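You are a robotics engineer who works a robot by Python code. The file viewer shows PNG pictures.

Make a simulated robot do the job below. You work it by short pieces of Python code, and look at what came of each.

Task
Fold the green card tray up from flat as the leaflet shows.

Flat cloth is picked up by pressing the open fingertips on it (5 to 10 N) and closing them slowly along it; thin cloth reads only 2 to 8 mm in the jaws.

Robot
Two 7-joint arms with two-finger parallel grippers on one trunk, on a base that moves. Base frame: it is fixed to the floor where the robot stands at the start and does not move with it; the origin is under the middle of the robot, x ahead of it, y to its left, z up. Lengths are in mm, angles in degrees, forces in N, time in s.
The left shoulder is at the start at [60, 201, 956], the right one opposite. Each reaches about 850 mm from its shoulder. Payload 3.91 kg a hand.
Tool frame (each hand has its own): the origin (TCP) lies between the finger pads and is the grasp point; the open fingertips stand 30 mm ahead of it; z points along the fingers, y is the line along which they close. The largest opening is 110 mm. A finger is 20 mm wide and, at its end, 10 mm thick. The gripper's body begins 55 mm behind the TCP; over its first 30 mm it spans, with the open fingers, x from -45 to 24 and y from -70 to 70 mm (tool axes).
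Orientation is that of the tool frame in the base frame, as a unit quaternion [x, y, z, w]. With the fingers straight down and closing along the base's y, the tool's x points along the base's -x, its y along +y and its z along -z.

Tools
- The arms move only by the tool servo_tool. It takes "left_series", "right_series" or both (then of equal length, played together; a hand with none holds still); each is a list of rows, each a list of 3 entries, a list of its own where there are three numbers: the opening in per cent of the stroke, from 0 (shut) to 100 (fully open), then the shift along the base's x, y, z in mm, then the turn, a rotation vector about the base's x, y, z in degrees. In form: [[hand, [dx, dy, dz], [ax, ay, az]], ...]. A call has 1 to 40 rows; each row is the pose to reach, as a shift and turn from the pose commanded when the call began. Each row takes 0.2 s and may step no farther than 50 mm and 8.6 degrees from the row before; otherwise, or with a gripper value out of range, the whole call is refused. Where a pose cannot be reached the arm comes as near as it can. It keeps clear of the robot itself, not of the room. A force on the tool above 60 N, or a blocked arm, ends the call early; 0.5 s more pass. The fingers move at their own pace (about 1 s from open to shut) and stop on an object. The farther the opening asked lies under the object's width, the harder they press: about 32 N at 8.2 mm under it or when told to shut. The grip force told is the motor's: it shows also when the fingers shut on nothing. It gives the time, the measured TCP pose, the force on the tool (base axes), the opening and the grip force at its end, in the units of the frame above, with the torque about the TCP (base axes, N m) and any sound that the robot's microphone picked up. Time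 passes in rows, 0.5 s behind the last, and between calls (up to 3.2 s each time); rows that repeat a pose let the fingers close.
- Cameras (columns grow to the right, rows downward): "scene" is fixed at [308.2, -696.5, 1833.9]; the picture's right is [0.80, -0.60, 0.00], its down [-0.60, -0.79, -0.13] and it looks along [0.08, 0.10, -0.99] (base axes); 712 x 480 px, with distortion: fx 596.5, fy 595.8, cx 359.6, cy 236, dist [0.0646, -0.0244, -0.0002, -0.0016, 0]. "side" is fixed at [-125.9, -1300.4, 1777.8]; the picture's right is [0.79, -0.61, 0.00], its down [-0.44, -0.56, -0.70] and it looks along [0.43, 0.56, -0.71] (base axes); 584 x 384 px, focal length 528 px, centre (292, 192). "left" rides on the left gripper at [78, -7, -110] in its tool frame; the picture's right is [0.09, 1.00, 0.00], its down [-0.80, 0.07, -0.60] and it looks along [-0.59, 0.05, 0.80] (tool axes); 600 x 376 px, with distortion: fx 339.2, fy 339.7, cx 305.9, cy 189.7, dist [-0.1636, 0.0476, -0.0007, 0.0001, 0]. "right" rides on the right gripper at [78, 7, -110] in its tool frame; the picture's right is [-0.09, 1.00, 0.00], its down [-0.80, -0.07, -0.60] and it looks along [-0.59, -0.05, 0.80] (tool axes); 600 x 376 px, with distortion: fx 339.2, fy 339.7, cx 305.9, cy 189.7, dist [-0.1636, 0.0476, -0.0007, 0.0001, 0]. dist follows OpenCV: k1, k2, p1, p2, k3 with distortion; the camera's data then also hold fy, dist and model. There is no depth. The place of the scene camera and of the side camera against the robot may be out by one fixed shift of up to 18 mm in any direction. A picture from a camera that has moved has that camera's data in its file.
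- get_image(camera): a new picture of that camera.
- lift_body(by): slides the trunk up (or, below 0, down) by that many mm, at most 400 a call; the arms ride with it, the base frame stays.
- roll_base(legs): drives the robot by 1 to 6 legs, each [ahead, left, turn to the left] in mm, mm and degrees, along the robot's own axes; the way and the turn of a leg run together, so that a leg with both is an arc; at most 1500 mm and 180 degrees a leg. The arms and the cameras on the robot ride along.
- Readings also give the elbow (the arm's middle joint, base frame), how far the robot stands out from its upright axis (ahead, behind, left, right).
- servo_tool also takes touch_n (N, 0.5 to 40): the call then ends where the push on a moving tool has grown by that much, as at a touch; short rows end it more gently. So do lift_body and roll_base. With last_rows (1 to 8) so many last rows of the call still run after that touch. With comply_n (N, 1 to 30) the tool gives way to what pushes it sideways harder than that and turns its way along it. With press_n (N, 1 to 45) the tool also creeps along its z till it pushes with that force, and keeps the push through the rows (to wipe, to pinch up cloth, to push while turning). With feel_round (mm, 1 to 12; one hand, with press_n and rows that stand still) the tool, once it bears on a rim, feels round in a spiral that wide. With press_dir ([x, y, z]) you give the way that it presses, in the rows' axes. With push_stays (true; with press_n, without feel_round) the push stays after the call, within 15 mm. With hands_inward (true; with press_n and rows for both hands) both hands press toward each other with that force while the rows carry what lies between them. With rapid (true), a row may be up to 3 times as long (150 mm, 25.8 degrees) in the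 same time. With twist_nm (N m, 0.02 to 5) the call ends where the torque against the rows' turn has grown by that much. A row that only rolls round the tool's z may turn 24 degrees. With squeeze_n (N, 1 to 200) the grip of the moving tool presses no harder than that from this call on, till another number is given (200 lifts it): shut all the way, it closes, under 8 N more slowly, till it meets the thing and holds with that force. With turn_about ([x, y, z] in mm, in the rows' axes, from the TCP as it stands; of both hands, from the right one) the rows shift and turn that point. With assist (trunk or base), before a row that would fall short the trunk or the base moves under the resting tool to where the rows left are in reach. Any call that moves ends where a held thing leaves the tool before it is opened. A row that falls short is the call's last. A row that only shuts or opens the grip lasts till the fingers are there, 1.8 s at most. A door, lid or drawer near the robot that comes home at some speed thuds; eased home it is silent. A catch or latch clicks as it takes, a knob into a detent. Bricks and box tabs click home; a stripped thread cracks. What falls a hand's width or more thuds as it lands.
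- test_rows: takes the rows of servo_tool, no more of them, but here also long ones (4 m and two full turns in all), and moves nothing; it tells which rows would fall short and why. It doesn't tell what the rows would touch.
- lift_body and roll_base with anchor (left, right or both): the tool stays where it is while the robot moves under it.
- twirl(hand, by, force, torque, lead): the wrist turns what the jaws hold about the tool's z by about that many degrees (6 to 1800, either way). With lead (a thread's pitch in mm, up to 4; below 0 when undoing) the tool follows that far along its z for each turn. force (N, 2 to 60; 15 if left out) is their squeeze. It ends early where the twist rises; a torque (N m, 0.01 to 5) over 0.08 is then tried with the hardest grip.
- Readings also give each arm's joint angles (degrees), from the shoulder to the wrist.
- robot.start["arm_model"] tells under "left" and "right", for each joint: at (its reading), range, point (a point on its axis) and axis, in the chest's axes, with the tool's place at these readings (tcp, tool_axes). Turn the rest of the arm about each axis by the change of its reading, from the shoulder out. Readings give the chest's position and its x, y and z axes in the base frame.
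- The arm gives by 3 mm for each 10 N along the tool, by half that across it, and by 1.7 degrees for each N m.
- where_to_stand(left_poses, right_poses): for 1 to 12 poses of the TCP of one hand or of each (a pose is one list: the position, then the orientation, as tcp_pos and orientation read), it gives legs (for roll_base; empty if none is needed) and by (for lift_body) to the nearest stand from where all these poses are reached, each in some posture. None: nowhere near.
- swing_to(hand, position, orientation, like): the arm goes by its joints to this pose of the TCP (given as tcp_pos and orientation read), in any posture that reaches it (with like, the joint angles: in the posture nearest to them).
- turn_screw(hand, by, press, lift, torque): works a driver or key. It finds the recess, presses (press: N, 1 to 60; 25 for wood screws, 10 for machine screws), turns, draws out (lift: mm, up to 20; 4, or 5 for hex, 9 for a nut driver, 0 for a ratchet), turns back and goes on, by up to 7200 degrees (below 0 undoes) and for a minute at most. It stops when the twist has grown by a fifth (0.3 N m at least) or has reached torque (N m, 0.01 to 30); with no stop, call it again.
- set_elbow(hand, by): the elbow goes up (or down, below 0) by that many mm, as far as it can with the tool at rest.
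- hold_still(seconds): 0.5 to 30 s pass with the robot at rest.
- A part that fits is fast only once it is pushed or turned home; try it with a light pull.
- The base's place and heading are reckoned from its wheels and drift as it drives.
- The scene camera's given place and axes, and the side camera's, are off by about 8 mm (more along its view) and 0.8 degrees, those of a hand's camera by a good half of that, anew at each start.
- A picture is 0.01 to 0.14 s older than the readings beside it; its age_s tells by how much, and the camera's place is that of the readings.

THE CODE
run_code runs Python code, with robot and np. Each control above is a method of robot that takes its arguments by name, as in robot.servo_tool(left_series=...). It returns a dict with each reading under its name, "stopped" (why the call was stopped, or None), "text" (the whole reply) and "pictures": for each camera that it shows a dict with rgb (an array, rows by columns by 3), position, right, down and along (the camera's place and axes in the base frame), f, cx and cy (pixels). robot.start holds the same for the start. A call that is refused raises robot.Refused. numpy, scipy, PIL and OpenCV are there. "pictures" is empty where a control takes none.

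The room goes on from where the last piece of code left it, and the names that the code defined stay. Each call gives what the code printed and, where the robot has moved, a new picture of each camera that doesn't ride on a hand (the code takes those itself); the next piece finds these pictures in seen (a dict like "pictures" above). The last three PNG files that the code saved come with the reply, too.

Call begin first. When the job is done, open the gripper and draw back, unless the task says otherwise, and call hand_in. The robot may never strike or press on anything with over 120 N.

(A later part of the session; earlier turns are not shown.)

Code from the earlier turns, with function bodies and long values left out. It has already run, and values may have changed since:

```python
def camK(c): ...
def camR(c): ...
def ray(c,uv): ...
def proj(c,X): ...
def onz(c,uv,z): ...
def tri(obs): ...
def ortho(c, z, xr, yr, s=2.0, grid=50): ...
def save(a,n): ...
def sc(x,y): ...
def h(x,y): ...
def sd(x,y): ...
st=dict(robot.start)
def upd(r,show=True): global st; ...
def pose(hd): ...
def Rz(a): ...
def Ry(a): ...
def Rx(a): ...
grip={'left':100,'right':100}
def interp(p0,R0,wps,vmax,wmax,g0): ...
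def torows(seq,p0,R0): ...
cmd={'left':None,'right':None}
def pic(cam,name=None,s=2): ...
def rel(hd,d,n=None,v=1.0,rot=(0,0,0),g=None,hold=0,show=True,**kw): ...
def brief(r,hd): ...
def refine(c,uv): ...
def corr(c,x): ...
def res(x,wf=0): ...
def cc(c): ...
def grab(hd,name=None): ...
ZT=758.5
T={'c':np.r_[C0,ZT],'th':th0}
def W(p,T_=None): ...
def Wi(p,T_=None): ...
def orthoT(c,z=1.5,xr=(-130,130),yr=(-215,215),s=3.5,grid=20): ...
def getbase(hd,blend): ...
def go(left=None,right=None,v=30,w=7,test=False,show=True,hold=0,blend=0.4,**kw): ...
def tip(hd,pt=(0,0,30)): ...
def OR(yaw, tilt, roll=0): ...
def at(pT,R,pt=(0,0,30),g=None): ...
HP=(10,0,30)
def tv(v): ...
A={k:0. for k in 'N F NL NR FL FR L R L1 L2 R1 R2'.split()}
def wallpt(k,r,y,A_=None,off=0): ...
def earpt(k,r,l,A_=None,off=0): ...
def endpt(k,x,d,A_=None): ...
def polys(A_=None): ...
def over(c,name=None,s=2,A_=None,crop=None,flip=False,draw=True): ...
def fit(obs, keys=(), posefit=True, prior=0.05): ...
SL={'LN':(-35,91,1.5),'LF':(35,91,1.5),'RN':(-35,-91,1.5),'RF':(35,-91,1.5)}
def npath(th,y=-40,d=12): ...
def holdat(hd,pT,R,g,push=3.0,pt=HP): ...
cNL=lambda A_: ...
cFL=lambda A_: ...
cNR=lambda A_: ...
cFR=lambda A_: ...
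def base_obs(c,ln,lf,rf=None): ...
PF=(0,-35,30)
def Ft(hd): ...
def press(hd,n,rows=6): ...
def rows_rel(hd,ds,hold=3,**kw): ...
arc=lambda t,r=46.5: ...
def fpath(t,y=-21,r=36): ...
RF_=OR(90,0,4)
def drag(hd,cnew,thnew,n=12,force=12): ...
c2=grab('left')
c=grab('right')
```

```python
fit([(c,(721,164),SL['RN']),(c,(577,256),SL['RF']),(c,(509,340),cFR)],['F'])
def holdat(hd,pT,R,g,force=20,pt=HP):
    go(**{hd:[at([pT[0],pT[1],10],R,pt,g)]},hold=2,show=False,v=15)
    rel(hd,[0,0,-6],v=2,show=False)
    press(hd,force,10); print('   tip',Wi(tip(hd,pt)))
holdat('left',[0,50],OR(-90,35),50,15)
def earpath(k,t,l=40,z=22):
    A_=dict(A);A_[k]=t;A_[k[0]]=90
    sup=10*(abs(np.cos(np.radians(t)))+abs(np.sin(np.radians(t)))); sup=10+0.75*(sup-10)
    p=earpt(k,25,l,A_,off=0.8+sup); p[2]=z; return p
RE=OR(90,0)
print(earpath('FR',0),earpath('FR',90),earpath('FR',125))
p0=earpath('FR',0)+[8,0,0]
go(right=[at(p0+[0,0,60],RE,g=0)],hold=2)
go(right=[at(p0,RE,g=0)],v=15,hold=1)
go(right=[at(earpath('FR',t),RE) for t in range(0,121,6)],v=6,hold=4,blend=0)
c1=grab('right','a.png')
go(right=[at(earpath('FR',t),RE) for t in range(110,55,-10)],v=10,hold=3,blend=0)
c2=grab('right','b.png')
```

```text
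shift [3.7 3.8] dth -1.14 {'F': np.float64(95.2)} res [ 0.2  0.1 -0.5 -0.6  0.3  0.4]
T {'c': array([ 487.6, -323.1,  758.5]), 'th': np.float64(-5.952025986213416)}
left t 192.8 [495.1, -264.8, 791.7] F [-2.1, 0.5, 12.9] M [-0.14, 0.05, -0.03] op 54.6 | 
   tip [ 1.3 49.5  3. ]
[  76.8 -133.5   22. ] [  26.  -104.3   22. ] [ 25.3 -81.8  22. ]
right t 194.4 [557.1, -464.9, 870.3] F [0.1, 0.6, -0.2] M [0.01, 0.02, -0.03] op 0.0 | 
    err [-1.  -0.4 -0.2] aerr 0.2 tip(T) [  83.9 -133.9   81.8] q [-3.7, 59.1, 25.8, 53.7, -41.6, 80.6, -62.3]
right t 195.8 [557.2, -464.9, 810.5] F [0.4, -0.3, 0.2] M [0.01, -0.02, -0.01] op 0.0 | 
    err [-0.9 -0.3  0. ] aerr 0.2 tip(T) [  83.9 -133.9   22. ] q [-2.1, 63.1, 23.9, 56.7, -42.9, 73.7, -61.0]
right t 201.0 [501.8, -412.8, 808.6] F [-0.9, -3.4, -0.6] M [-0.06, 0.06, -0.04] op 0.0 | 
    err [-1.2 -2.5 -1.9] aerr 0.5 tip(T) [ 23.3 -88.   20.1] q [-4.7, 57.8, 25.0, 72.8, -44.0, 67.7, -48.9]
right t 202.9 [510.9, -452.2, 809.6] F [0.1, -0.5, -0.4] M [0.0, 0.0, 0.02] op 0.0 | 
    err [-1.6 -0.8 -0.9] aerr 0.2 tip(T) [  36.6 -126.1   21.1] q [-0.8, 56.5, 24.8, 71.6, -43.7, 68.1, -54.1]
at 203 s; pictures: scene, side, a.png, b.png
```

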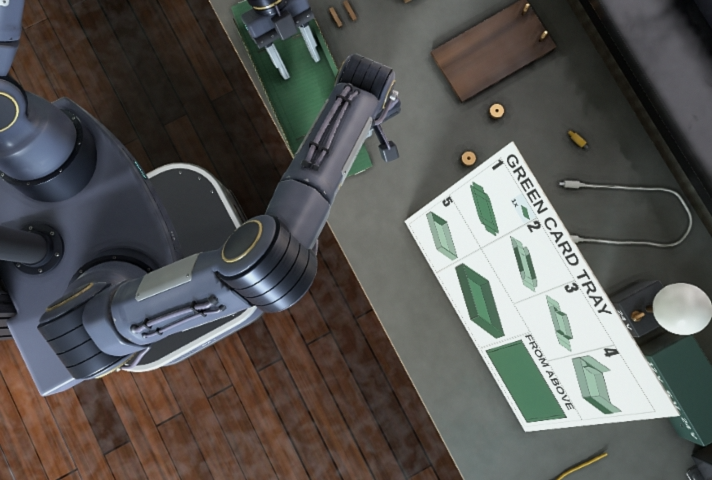

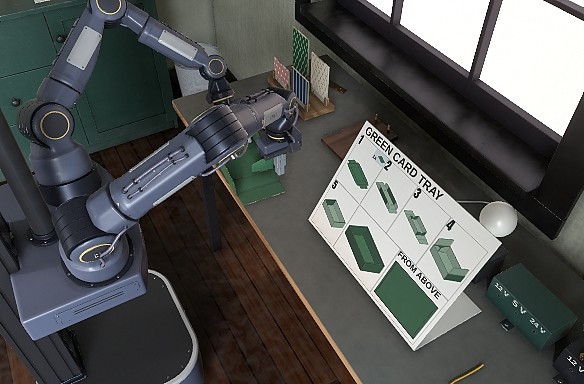

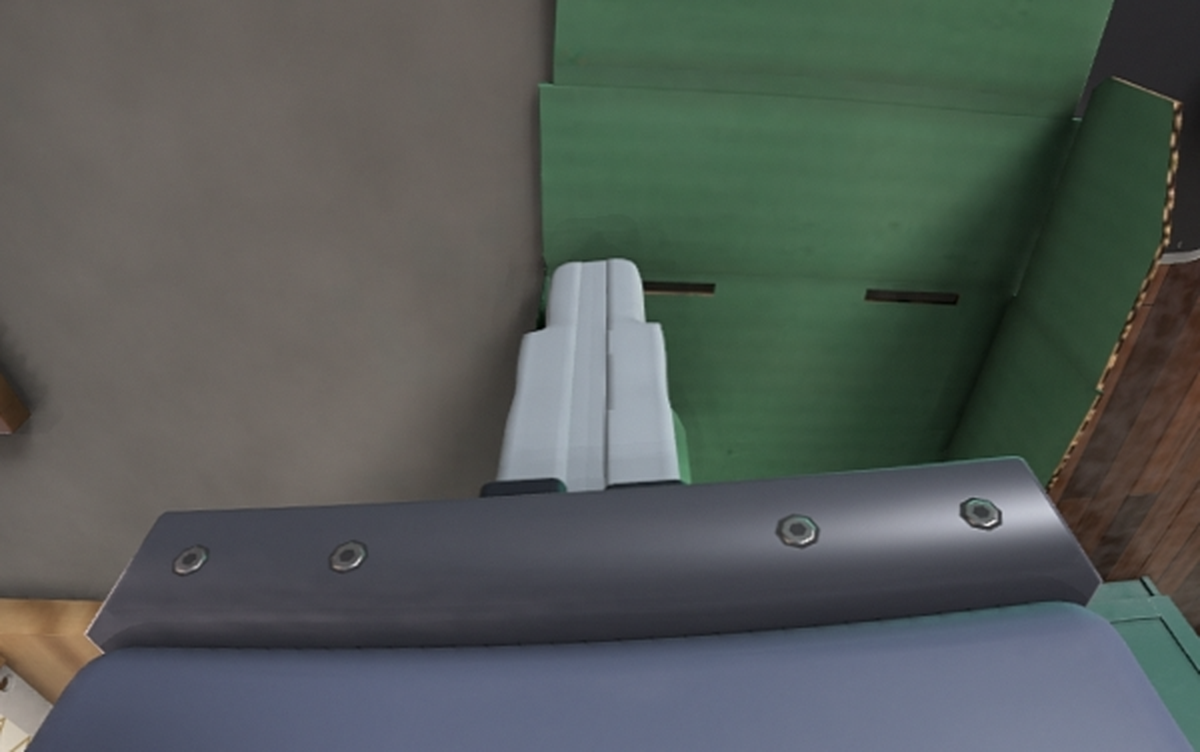

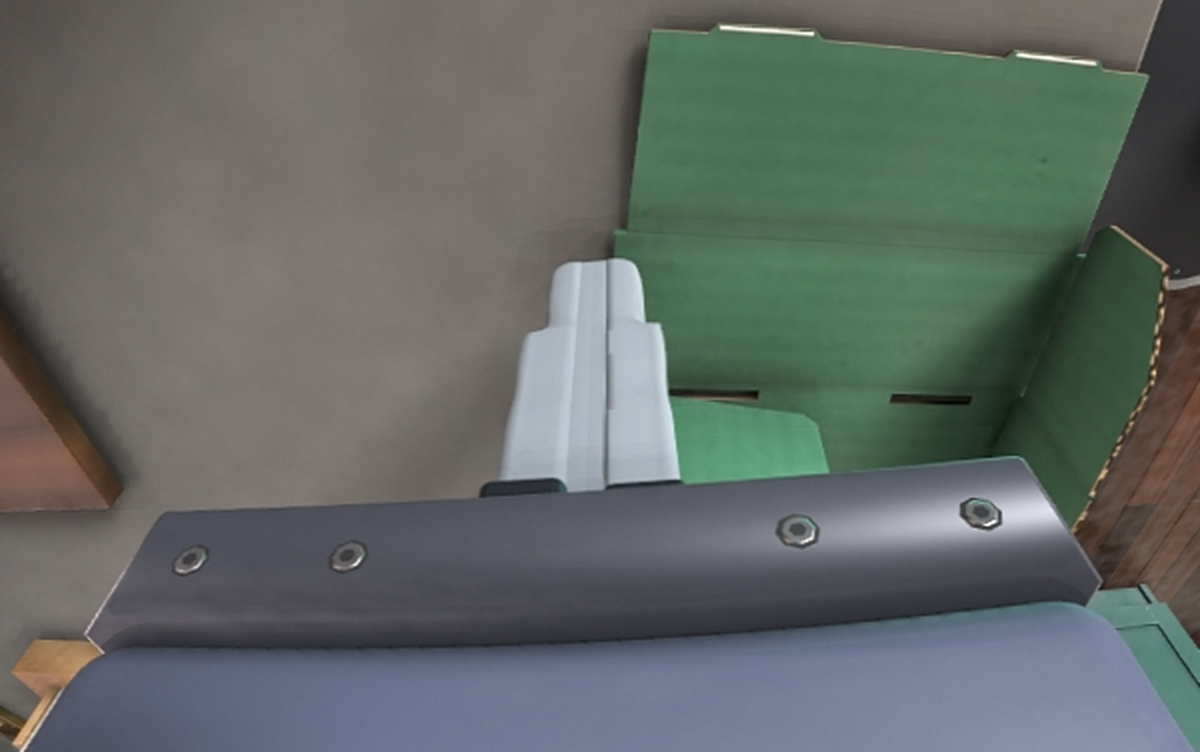

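```python
go(right=[at([20,-126,110],RE,g=100)],hold=3,show=False)
c=grab('right','a.png'); cl=grab('left','b.png'); print(Ft('left'))
```

```text
[-2.3  3.6 14.2]
at 204 s; pictures: scene, side, a.png, b.png
```

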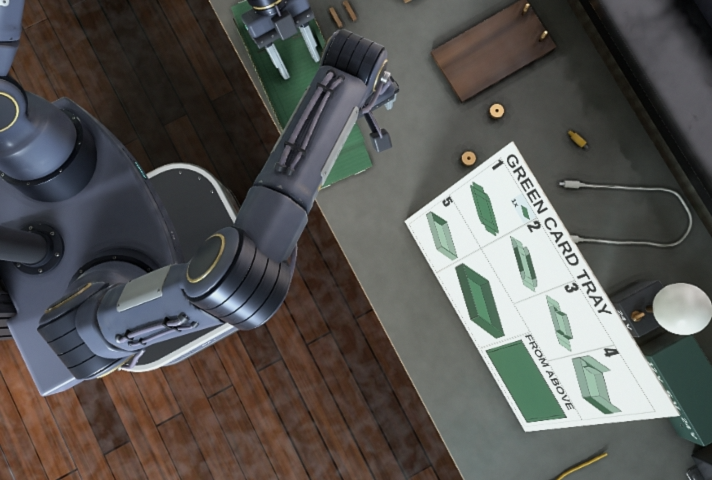

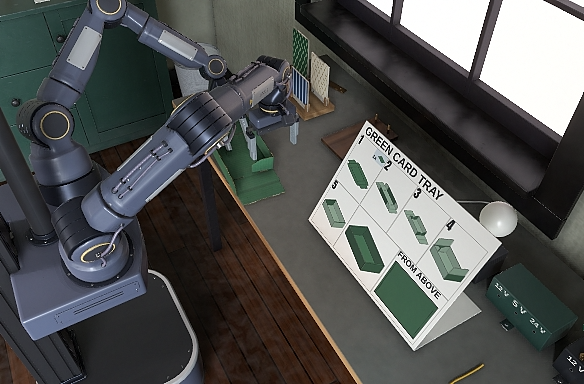

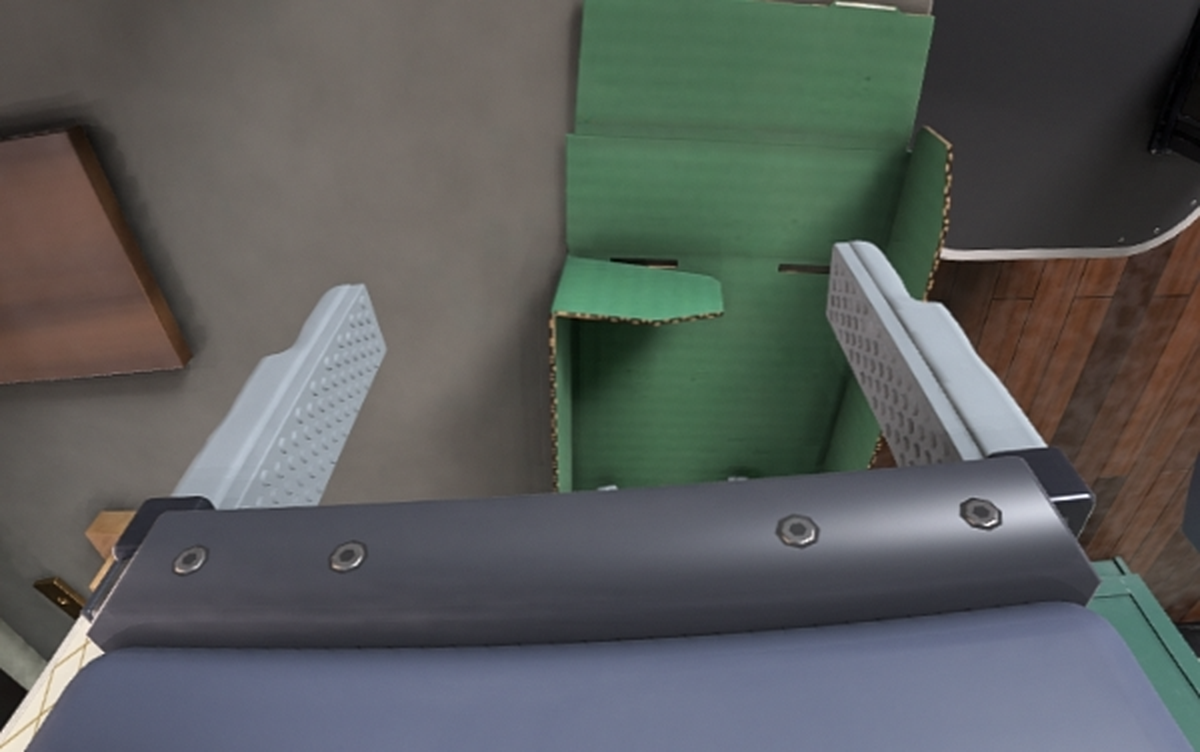

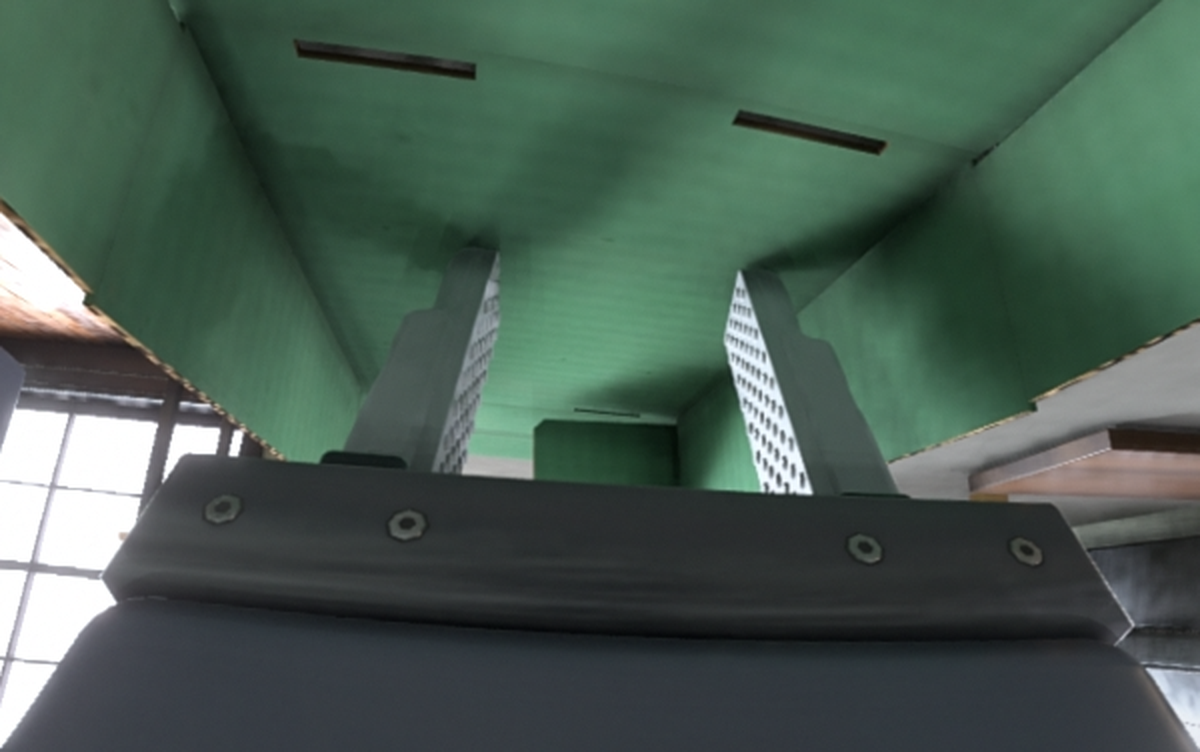

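```python
A['FR']=90
etip=lambda k,r=30,l=61.5:(lambda A_:earpt(k,r,l,A_))
fit([(c,(644,263),SL['RF']),(c,(779,269),(-21.5,-91,1.5)),(c,(567,135),(66.5,-142.5,1.5)),(c,(585,-2),(60.5,-193,1.5)),(c,(934,15),(-60.5,-193,1.5)),(c,(552,314),cFR),(c,(722,314),etip('FR')),(c,(719,281),etip('FR',6)),(c,(951,148),etip('NR'))],['F','FR','N'],prior=0.01)
over(c,'a.png')
Tsave=dict(T);Asave=dict(A)
fit(base_obs(cl,(385,59),(810,132),(607,412))+[(cl,(1034,407),cFL),(cl,(86,302),cNL)],['N','F'])
over(cl,'b.png')
```

```text
shift [-16.2  16. ] dth -7.25 {'F': np.float64(85.1), 'FR': np.float64(93.8), 'N': np.float64(91.3)} res [ 0.3  0.8  0.3  0.1  0.3  1.5  0.4 -2.6 -1.6  0.7 -0.1  0.2  0.3 -0.6  0.1  0.8  0.  -0.4]
T {'c': array([ 473.2, -305.5,  758.5]), 'th': np.float64(-13.198570453425079)}
shift [ 0.4 -1.8] dth -0.04 {'N': np.float64(91.5), 'F': np.float64(85.0)} res [-0.2  0.   0.1 -0.   0.2  0.6 -0.   0.4  0.  -0.3]
T {'c': array([ 473.2, -307.3,  758.5]), 'th': np.float64(-13.240284201447752)}
at 204 s; pictures: a.png, b.png
```

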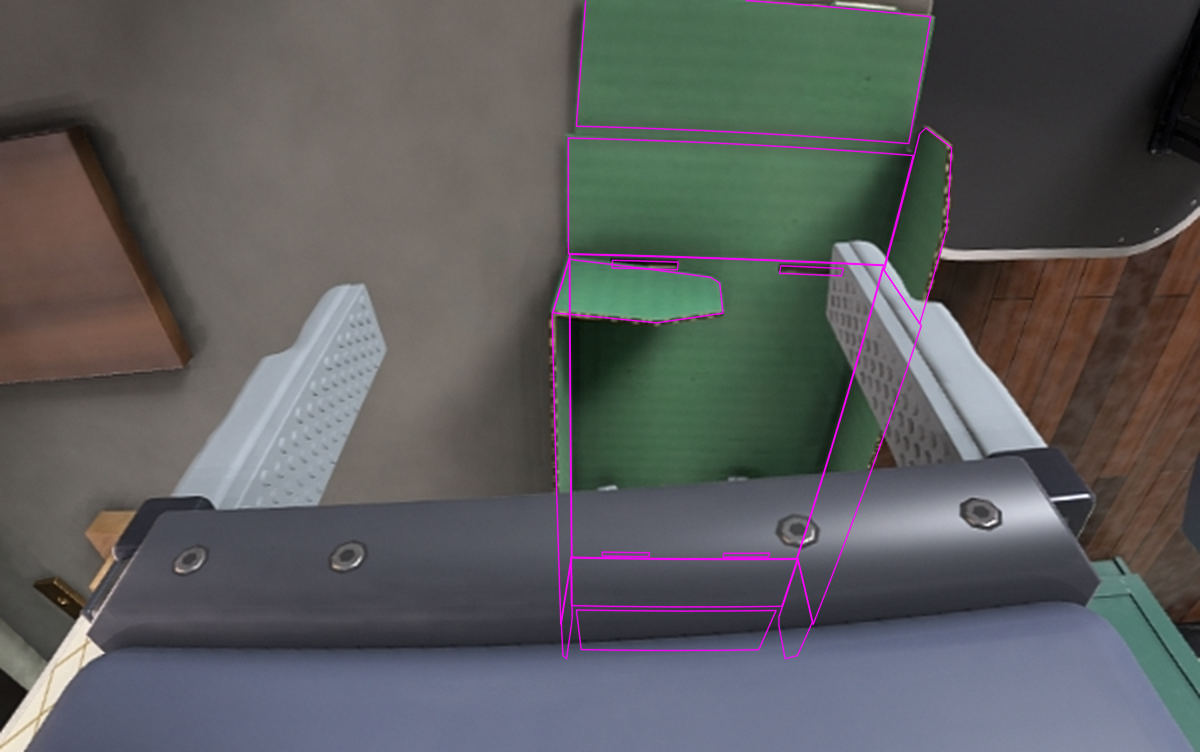

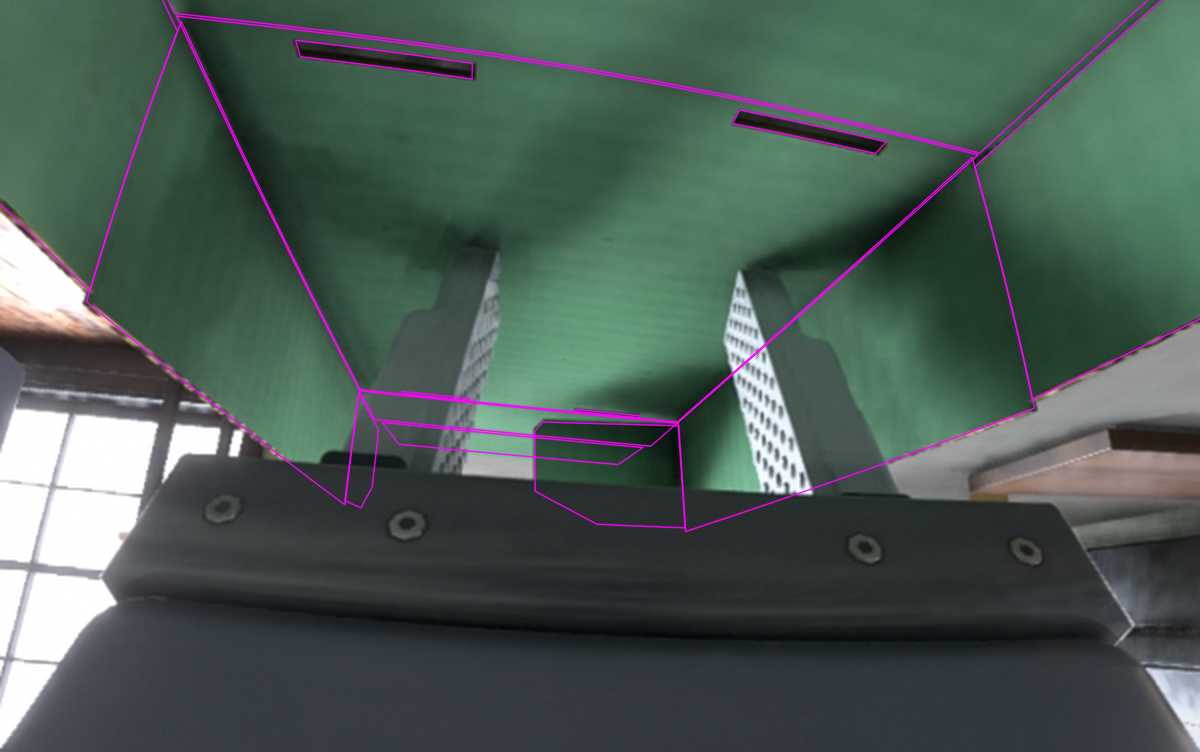

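```python
T.update(Tsave)
rel('left',[0,0,14],v=8,show=False)
holdat('left',[0,28],OR(-90,35),75,32)
def earwp(k,t,l=42,z=9,yaw=None):
    A_=dict(A);A_[k]=t;A_[k[0]]=90
    p=earpt(k,25,l,A_,off=0.8+10); p[2]=z
    yw={'NR':t,'NL':-t,'FR':180-t,'FL':-180+t}[k]
    return at(p,OR(yw,0),g=0)
p0=earwp('NR',0)
wp0=[(p0[0]+tv([-10,0,70]),p0[1],0),(p0[0]+tv([-10,0,0]),p0[1],0)]
wp=[earwp('NR',t) for t in range(0,121,5)]
go(right=wp0+wp,test=True)
go(right=wp0,v=20,hold=2)
for seg in (wp[:7],wp[7:13],wp[13:19],wp[19:]):
    go(right=seg,v=6,hold=3,blend=0)
c1=grab('left','a.png')
go(right=[earwp('NR',t) for t in range(110,55,-10)],v=10,hold=3,blend=0)
c2=grab('left','b.png')
```

```text
left t 209.1 [479.9, -267.6, 791.2] F [-5.7, 1.5, 32.0] M [-0.27, 0.18, 0.04] op 82.8 | 
   tip [-2.1 29.   2.5]
TEST every row is in reach
right t 213.3 [357.6, -418.6, 799.7] F [0.7, -0.9, -0.6] M [0.01, -0.01, 0.0] op 0.0 | 
    err [ 0.1 -1.   2.2] aerr 0.1 tip(T) [ -86.7 -136.5   11.2] q [-15.9, 39.2, 6.7, 108.3, -32.9, 45.3, 52.4]
right t 215.7 [390.0, -425.9, 798.0] F [-0.1, -0.9, -0.1] M [0.0, -0.03, 0.0] op 0.0 | 
    err [ 0.8 -1.   0.5] aerr 0.4 tip(T) [ -53.7 -136.2    9.5] q [-9.4, 42.8, 13.2, 101.6, -37.0, 50.4, 22.5]
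right t 217.6 [413.0, -420.4, 796.4] F [-0.6, -1.2, -1.2] M [0.03, 0.03, -0.02] op 0.0 | 
    err [ 2.7 -1.8 -1.1] aerr 0.1 tip(T) [ -32.3 -125.6    7.9] q [-5.7, 46.5, 19.2, 96.6, -41.7, 54.3, -5.3]
right t 219.5 [425.7, -401.3, 796.8] F [-0.3, -0.8, -0.2] M [-0.01, 0.02, 0.0] op 0.0 | 
    err [-0.4  0.2 -0.7] aerr 0.3 tip(T) [ -24.5 -104.2    8.3] q [-3.2, 50.8, 26.3, 92.3, -46.5, 59.2, -31.4]
right t 221.4 [430.2, -378.6, 797.9] F [0.6, -0.3, -0.5] M [0.01, -0.02, 0.0] op 0.0 | 
    err [-0.9  0.8  0.4] aerr 0.3 tip(T) [-25.3 -81.    9.4] q [-2.8, 54.2, 31.5, 89.8, -50.3, 62.6, -57.7]
right t 224.5 [410.6, -417.7, 798.0] F [0.1, -0.2, 0.1] M [0.0, 0.0, -0.02] op 0.0 | 
    err [-0.3  0.3  0.5] aerr 0.3 tip(T) [ -35.4 -123.6    9.5] q [-5.8, 46.2, 19.5, 96.5, -41.3, 54.8, -5.3]
at 225 s; pictures: scene, side, a.png, b.png
```

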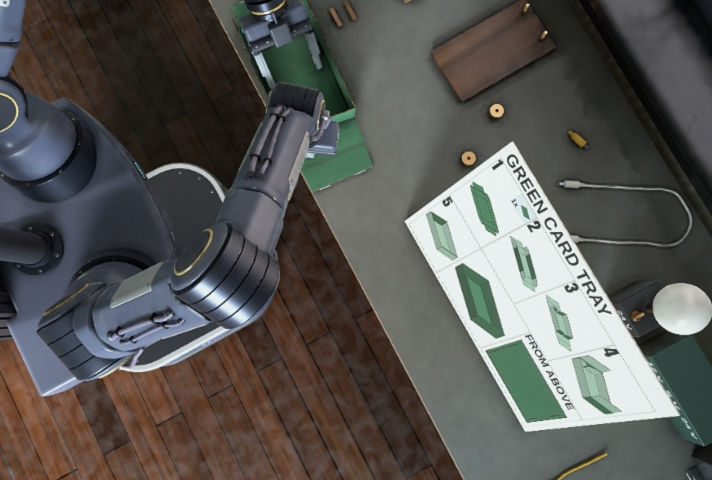

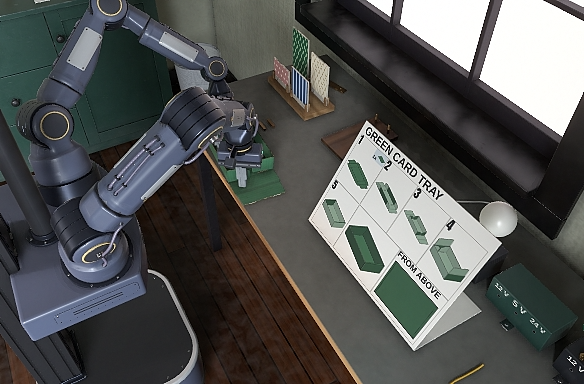

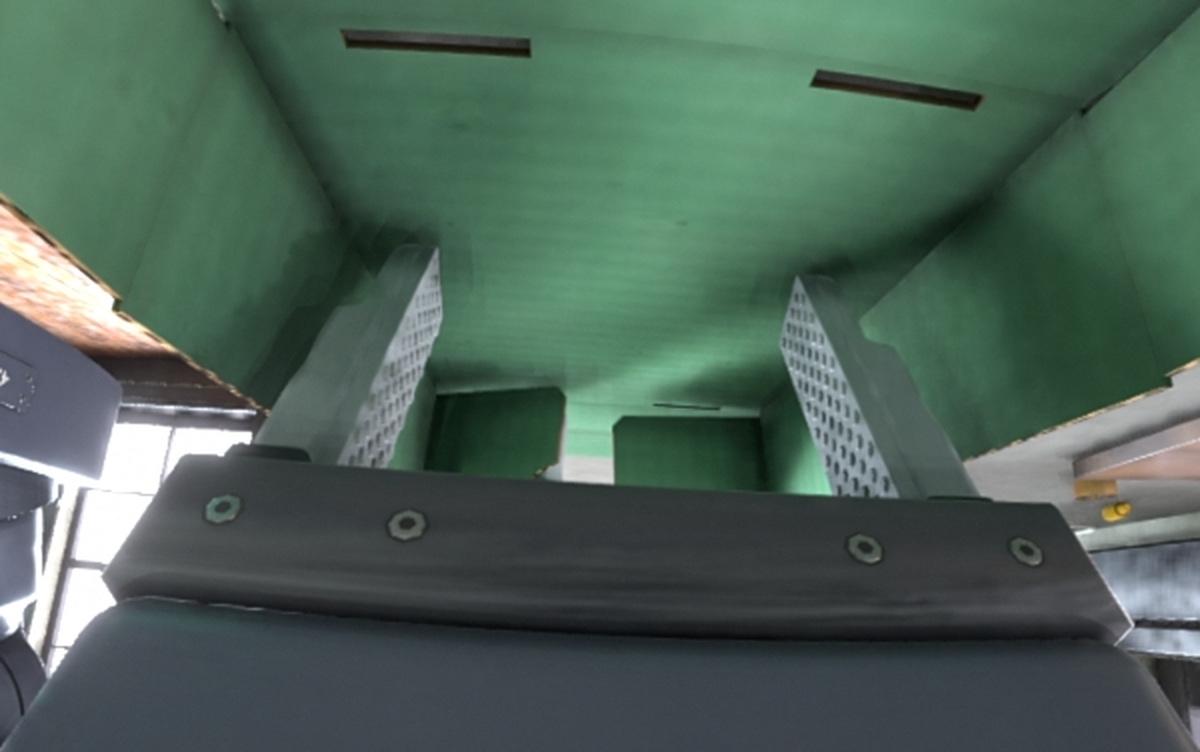

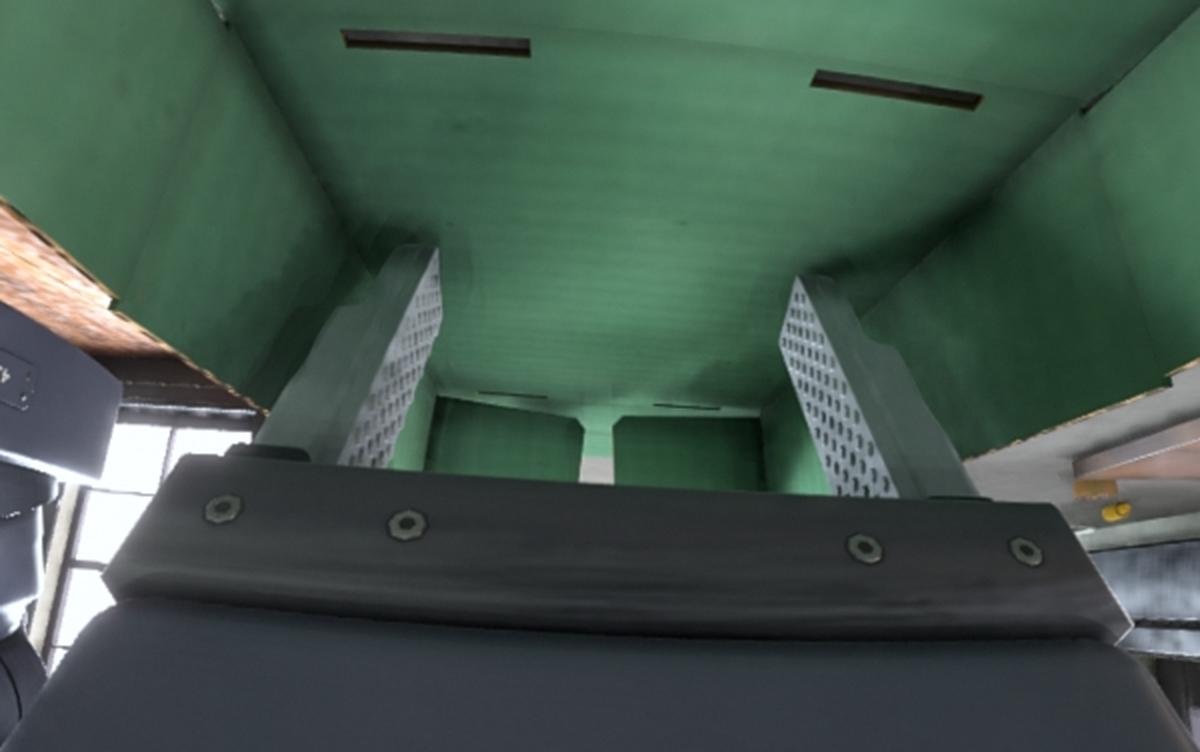

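```python
go(right=[at([-30,-135,70],OR(70,0)),at([0,-110,90],OR(90,0),g=100)],hold=3,show=False)
c=grab('right','a.png')
```

```text
at 226 s; pictures: scene, side, a.png
```

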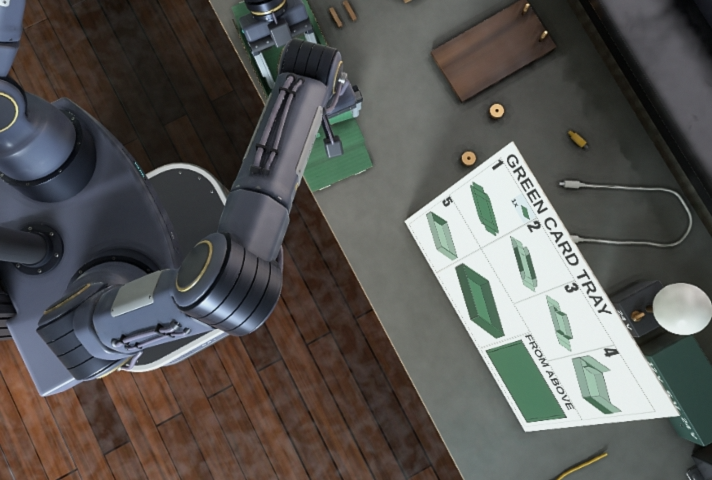

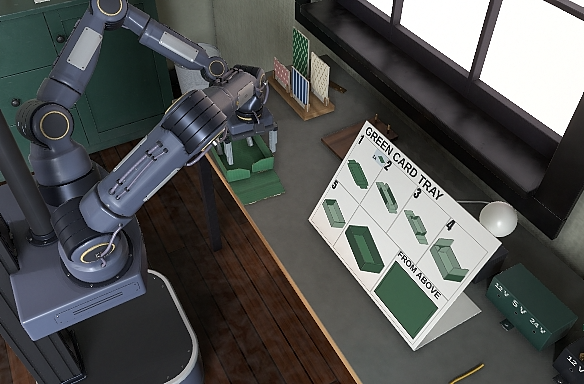

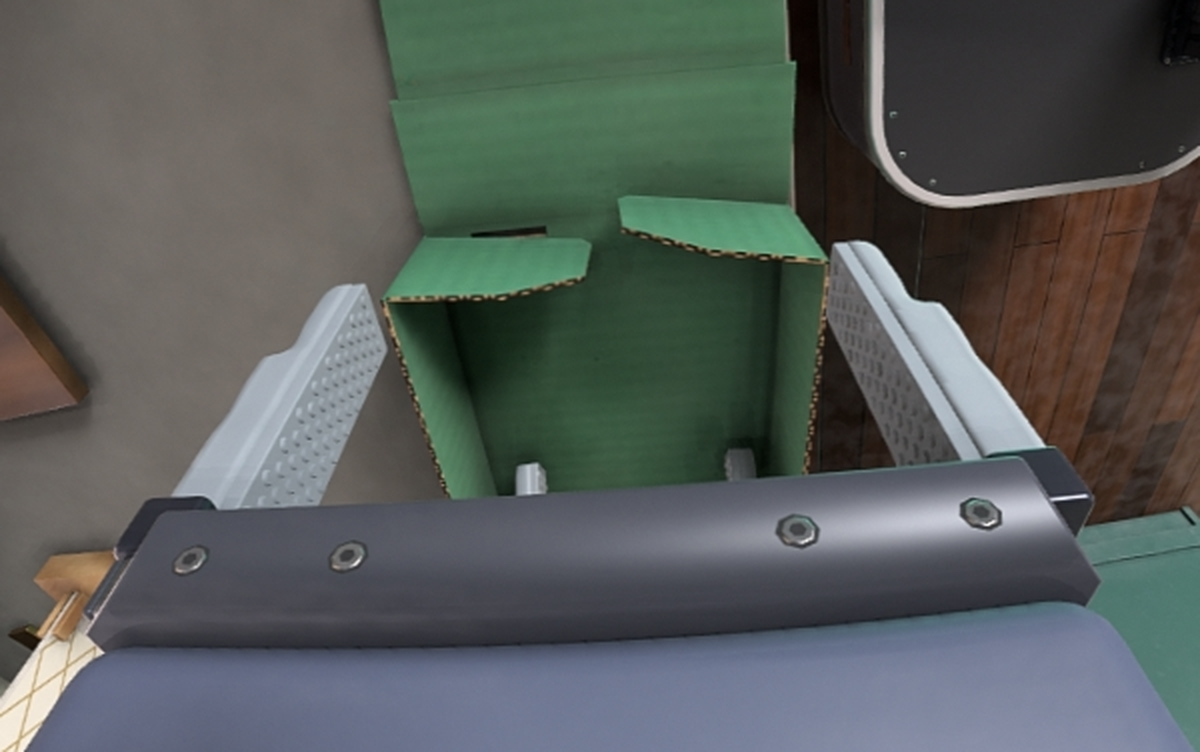

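```python
A['NR']=80
fit([(c,(509,233),SL['RF']),(c,(390,101),(66.5,-142.5,1.5)),(c,(796,62),(-66.5,-142.5,1.5)),(c,(386,301),cFR),(c,(827,261),cNR),(c,(585,278),etip('FR')),(c,(590,245),etip('FR',6)),(c,(622,230),etip('NR')),(c,(618,201),etip('NR',6))],['F','FR','N','NR'],prior=0.01)
p0=earwp('NR',60)
go(right=[(p0[0]+[0,0,70],p0[1],0)],hold=3,show=False)
go(right=[p0],v=20,hold=1,show=False)
go(right=[earwp('NR',t) for t in range(62,133,5)],v=6,hold=4,blend=0)
go(right=[earwp('NR',t) for t in range(122,55,-10)],v=10,hold=1,blend=0,show=False)
go(right=[at([-30,-135,70],OR(70,0)),at([0,-110,90],OR(90,0),g=100)],hold=3,show=False)
c=grab('right');over(c,'a.png')
```

```text
shift [ 2.3 -0.5] dth -0.03 {'F': np.float64(86.7), 'FR': np.float64(95.6), 'N': np.float64(88.0), 'NR': np.float64(81.6)} res [ 0.1  0.3  0.2  0.6 -0.5  0.1 -0.5 -1.   0.2  0.   0.4 -0.2  0.6  0.2 -0.2 -0.1 -0.2  0.1]
T {'c': array([ 475.4, -306.5,  758.5]), 'th': np.float64(-13.226915597935767)}
right t 233.3 [431.4, -372.1, 796.7] F [0.4, -0.8, 0.2] M [-0.02, -0.01, 0.0] op 0.0 | 
    err [-0.2 -0.5 -0.8] aerr 0.1 tip(T) [-27.8 -74.    8.2] q [-2.3, 56.0, 34.1, 88.9, -52.8, 64.3, -67.5]
at 238 s; pictures: scene, side, a.png
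```

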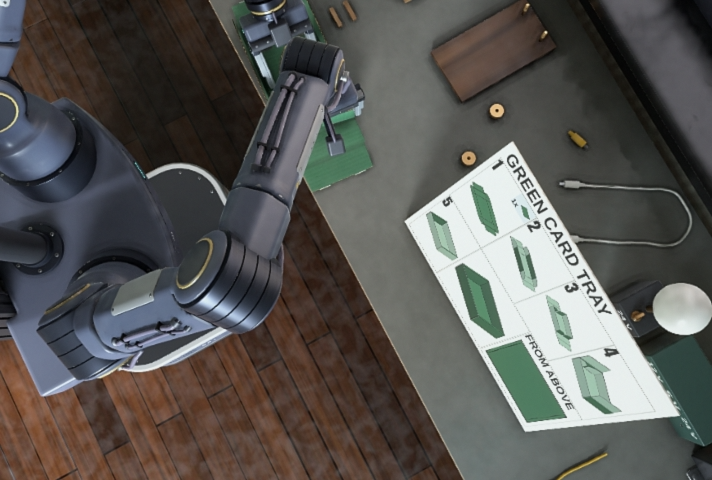

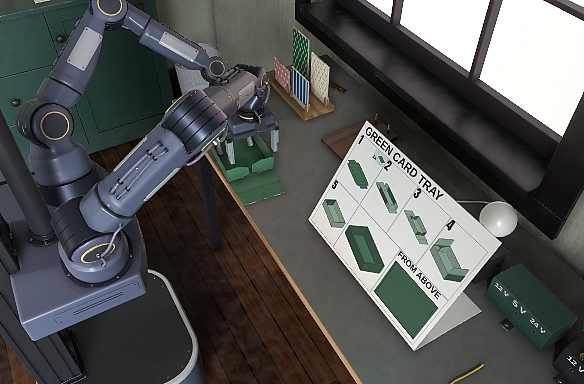

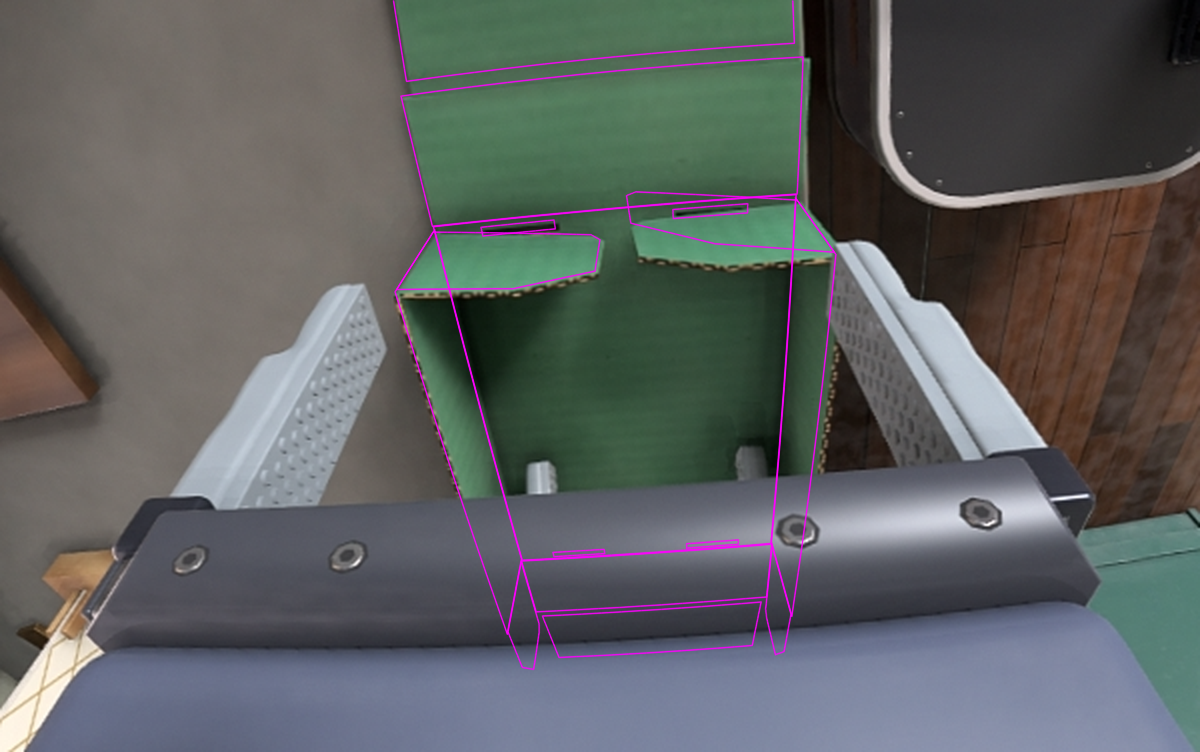

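```python
A['NR']=93
drag('left',[479,-307],-7.0,n=10,force=22)
rel('left',[0,0,14],v=8,show=False)
go(left=[at([0,45,60],OR(-90,30),HP,60),at([0,110,110],OR(-90,0),g=100)],hold=2,show=False)
cl=grab('left');over(cl,'a.png')
```

```text
left t 242.0 [480.0, -268.8, 791.3] F [0.4, 2.6, 20.1] M [-0.04, 0.22, -0.48] op 83.0 |
at 245 s; pictures: scene, side, a.png
```

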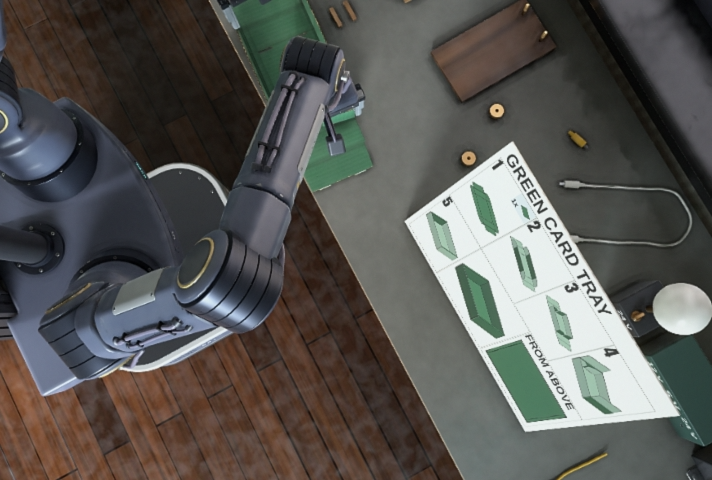

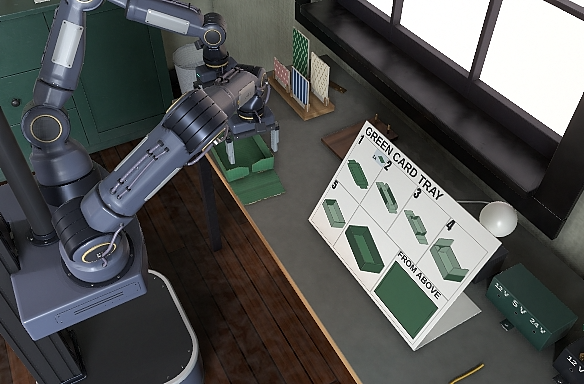

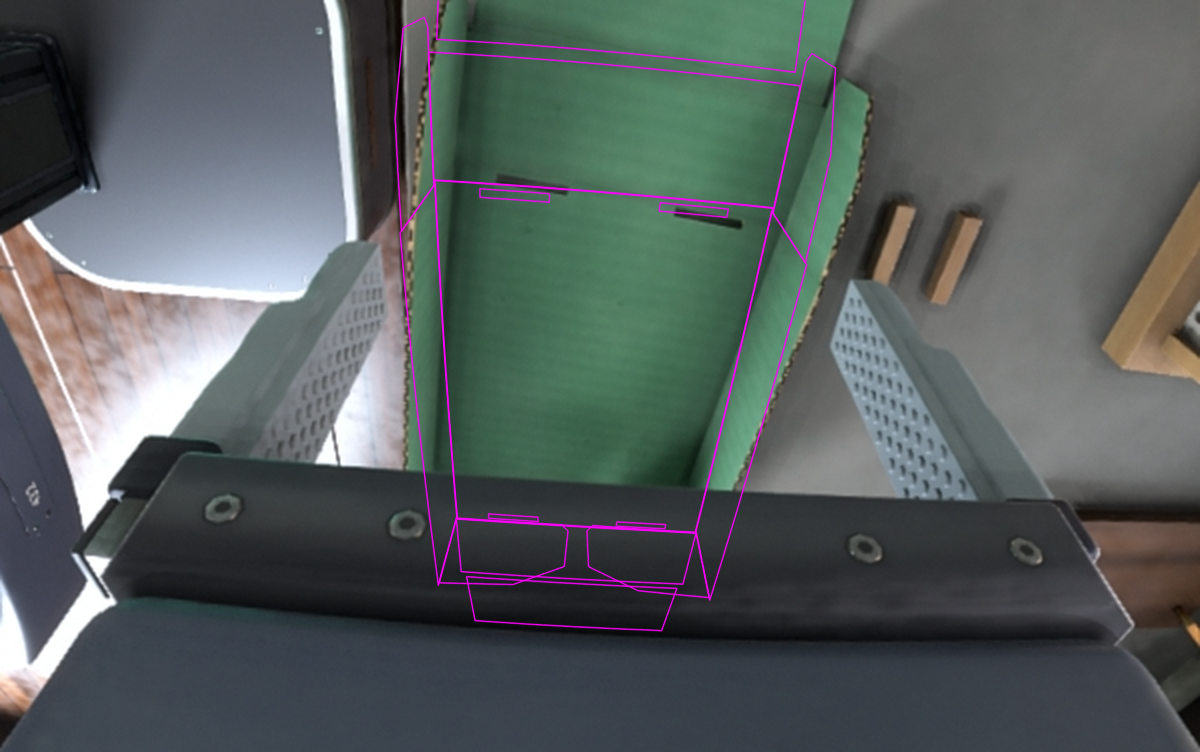

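```python
fit([(cl,(532,184),SL['LN']),(cl,(708,218),SL['LF']),(cl,(869,98),etip('FL'))],['F'],prior=0.01)
go(right=[at([0,-170,130],OR(90,0),g=75)],show=False)
RP=OR(-90,0)
go(left=[at([-66.5,10,80],RP,g=25)],hold=3,show=False)
go(left=[at([-66.5,10,20],RP,g=25)],v=15,hold=2)
cl=grab('left');over(cl,'a.png')
```

```text
shift [-4.4  1.6] dth -6.93 {'F': np.float64(87.1)} res [ 0.  -0.1 -0.1  0.5  0.1 -0.2]
T {'c': array([ 474.8, -304.9,  758.5]), 'th': np.float64(-13.933874735593694)}
left t 248.8 [411.9, -277.4, 809.4] F [0.6, 0.5, -0.8] M [-0.01, 0.0, 0.02] op 27.2 | 
    err [-1.2  1.5  0.9] aerr 0.2 tip(T) [-67.6  11.6  20.9] q [-12.6, 40.9, 9.6, 101.6, -33.6, 50.2, -50.8]
at 249 s; pictures: scene, side, a.png
```

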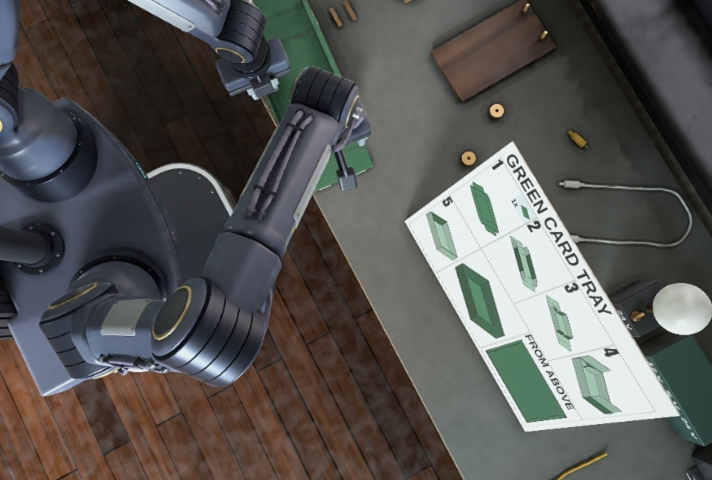

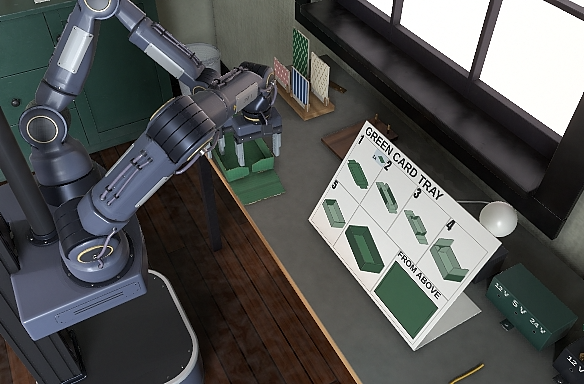

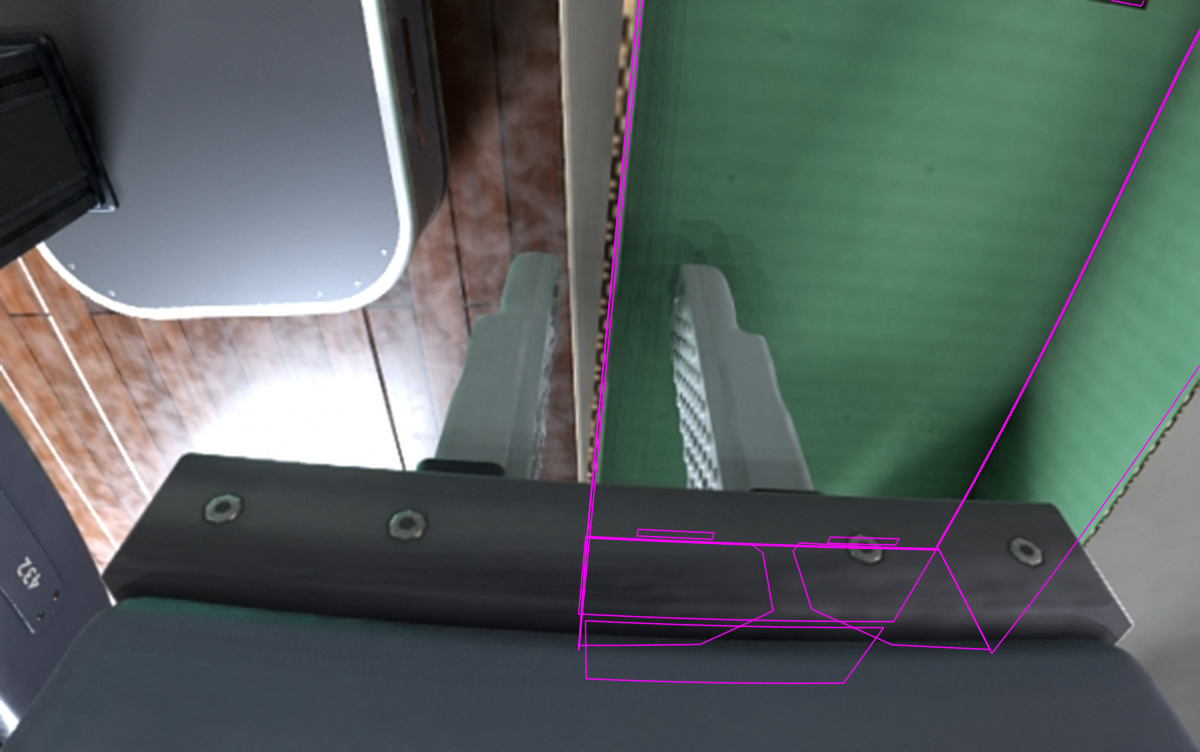

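```python
rel('left',[0,0,0],n=1,g=0,hold=6,squeeze_n=8); print(st['left_grip_force'])
def carry(hd,cnew,thnew,n=10):
    p0,R0=pose(hd); rows=[]
    for i in range(1,n+1):
        s_=i/n; Rr_=Rz((thnew-T['th'])*s_); c_=T['c']+s_*(np.r_[cnew,ZT]-T['c'])
        p=c_+Rr_.apply(p0-T['c']); rows.append([float(grip[hd]),list(map(float,p-p0)),[0,0,float((thnew-T['th'])*s_)]])
    r=upd(robot.servo_tool(**{hd+'_series':rows+[rows[-1]]*2}),False); cmd[hd]=None; brief(r,hd)
    T['c']=np.r_[cnew,ZT];T['th']=thnew
carry('left',[482,-304],-7.0)
rel('left',[0,0,0],n=1,g=25,hold=3,squeeze_n=200)
rel('left',[0,0,60],v=20,show=False)
go(left=[at([0,125,110],OR(-90,0),g=100)],hold=2,show=False)
cl=grab('left');over(cl,'a.png')
```

```text
left t 252.0 [411.7, -277.9, 809.6] F [0.2, 0.2, 0.9] M [-0.02, 0.0, -0.03] op 1.4 | 
10.1
left t 254.5 [417.2, -285.1, 807.5] F [0.2, 0.6, 0.8] M [0.05, 0.02, 0.01] op 1.4 | 
left t 255.9 [417.2, -284.7, 807.9] F [0.6, -0.1, 0.7] M [0.0, 0.02, 0.0] op 27.6 |
at 259 s; pictures: scene, side, a.png
```

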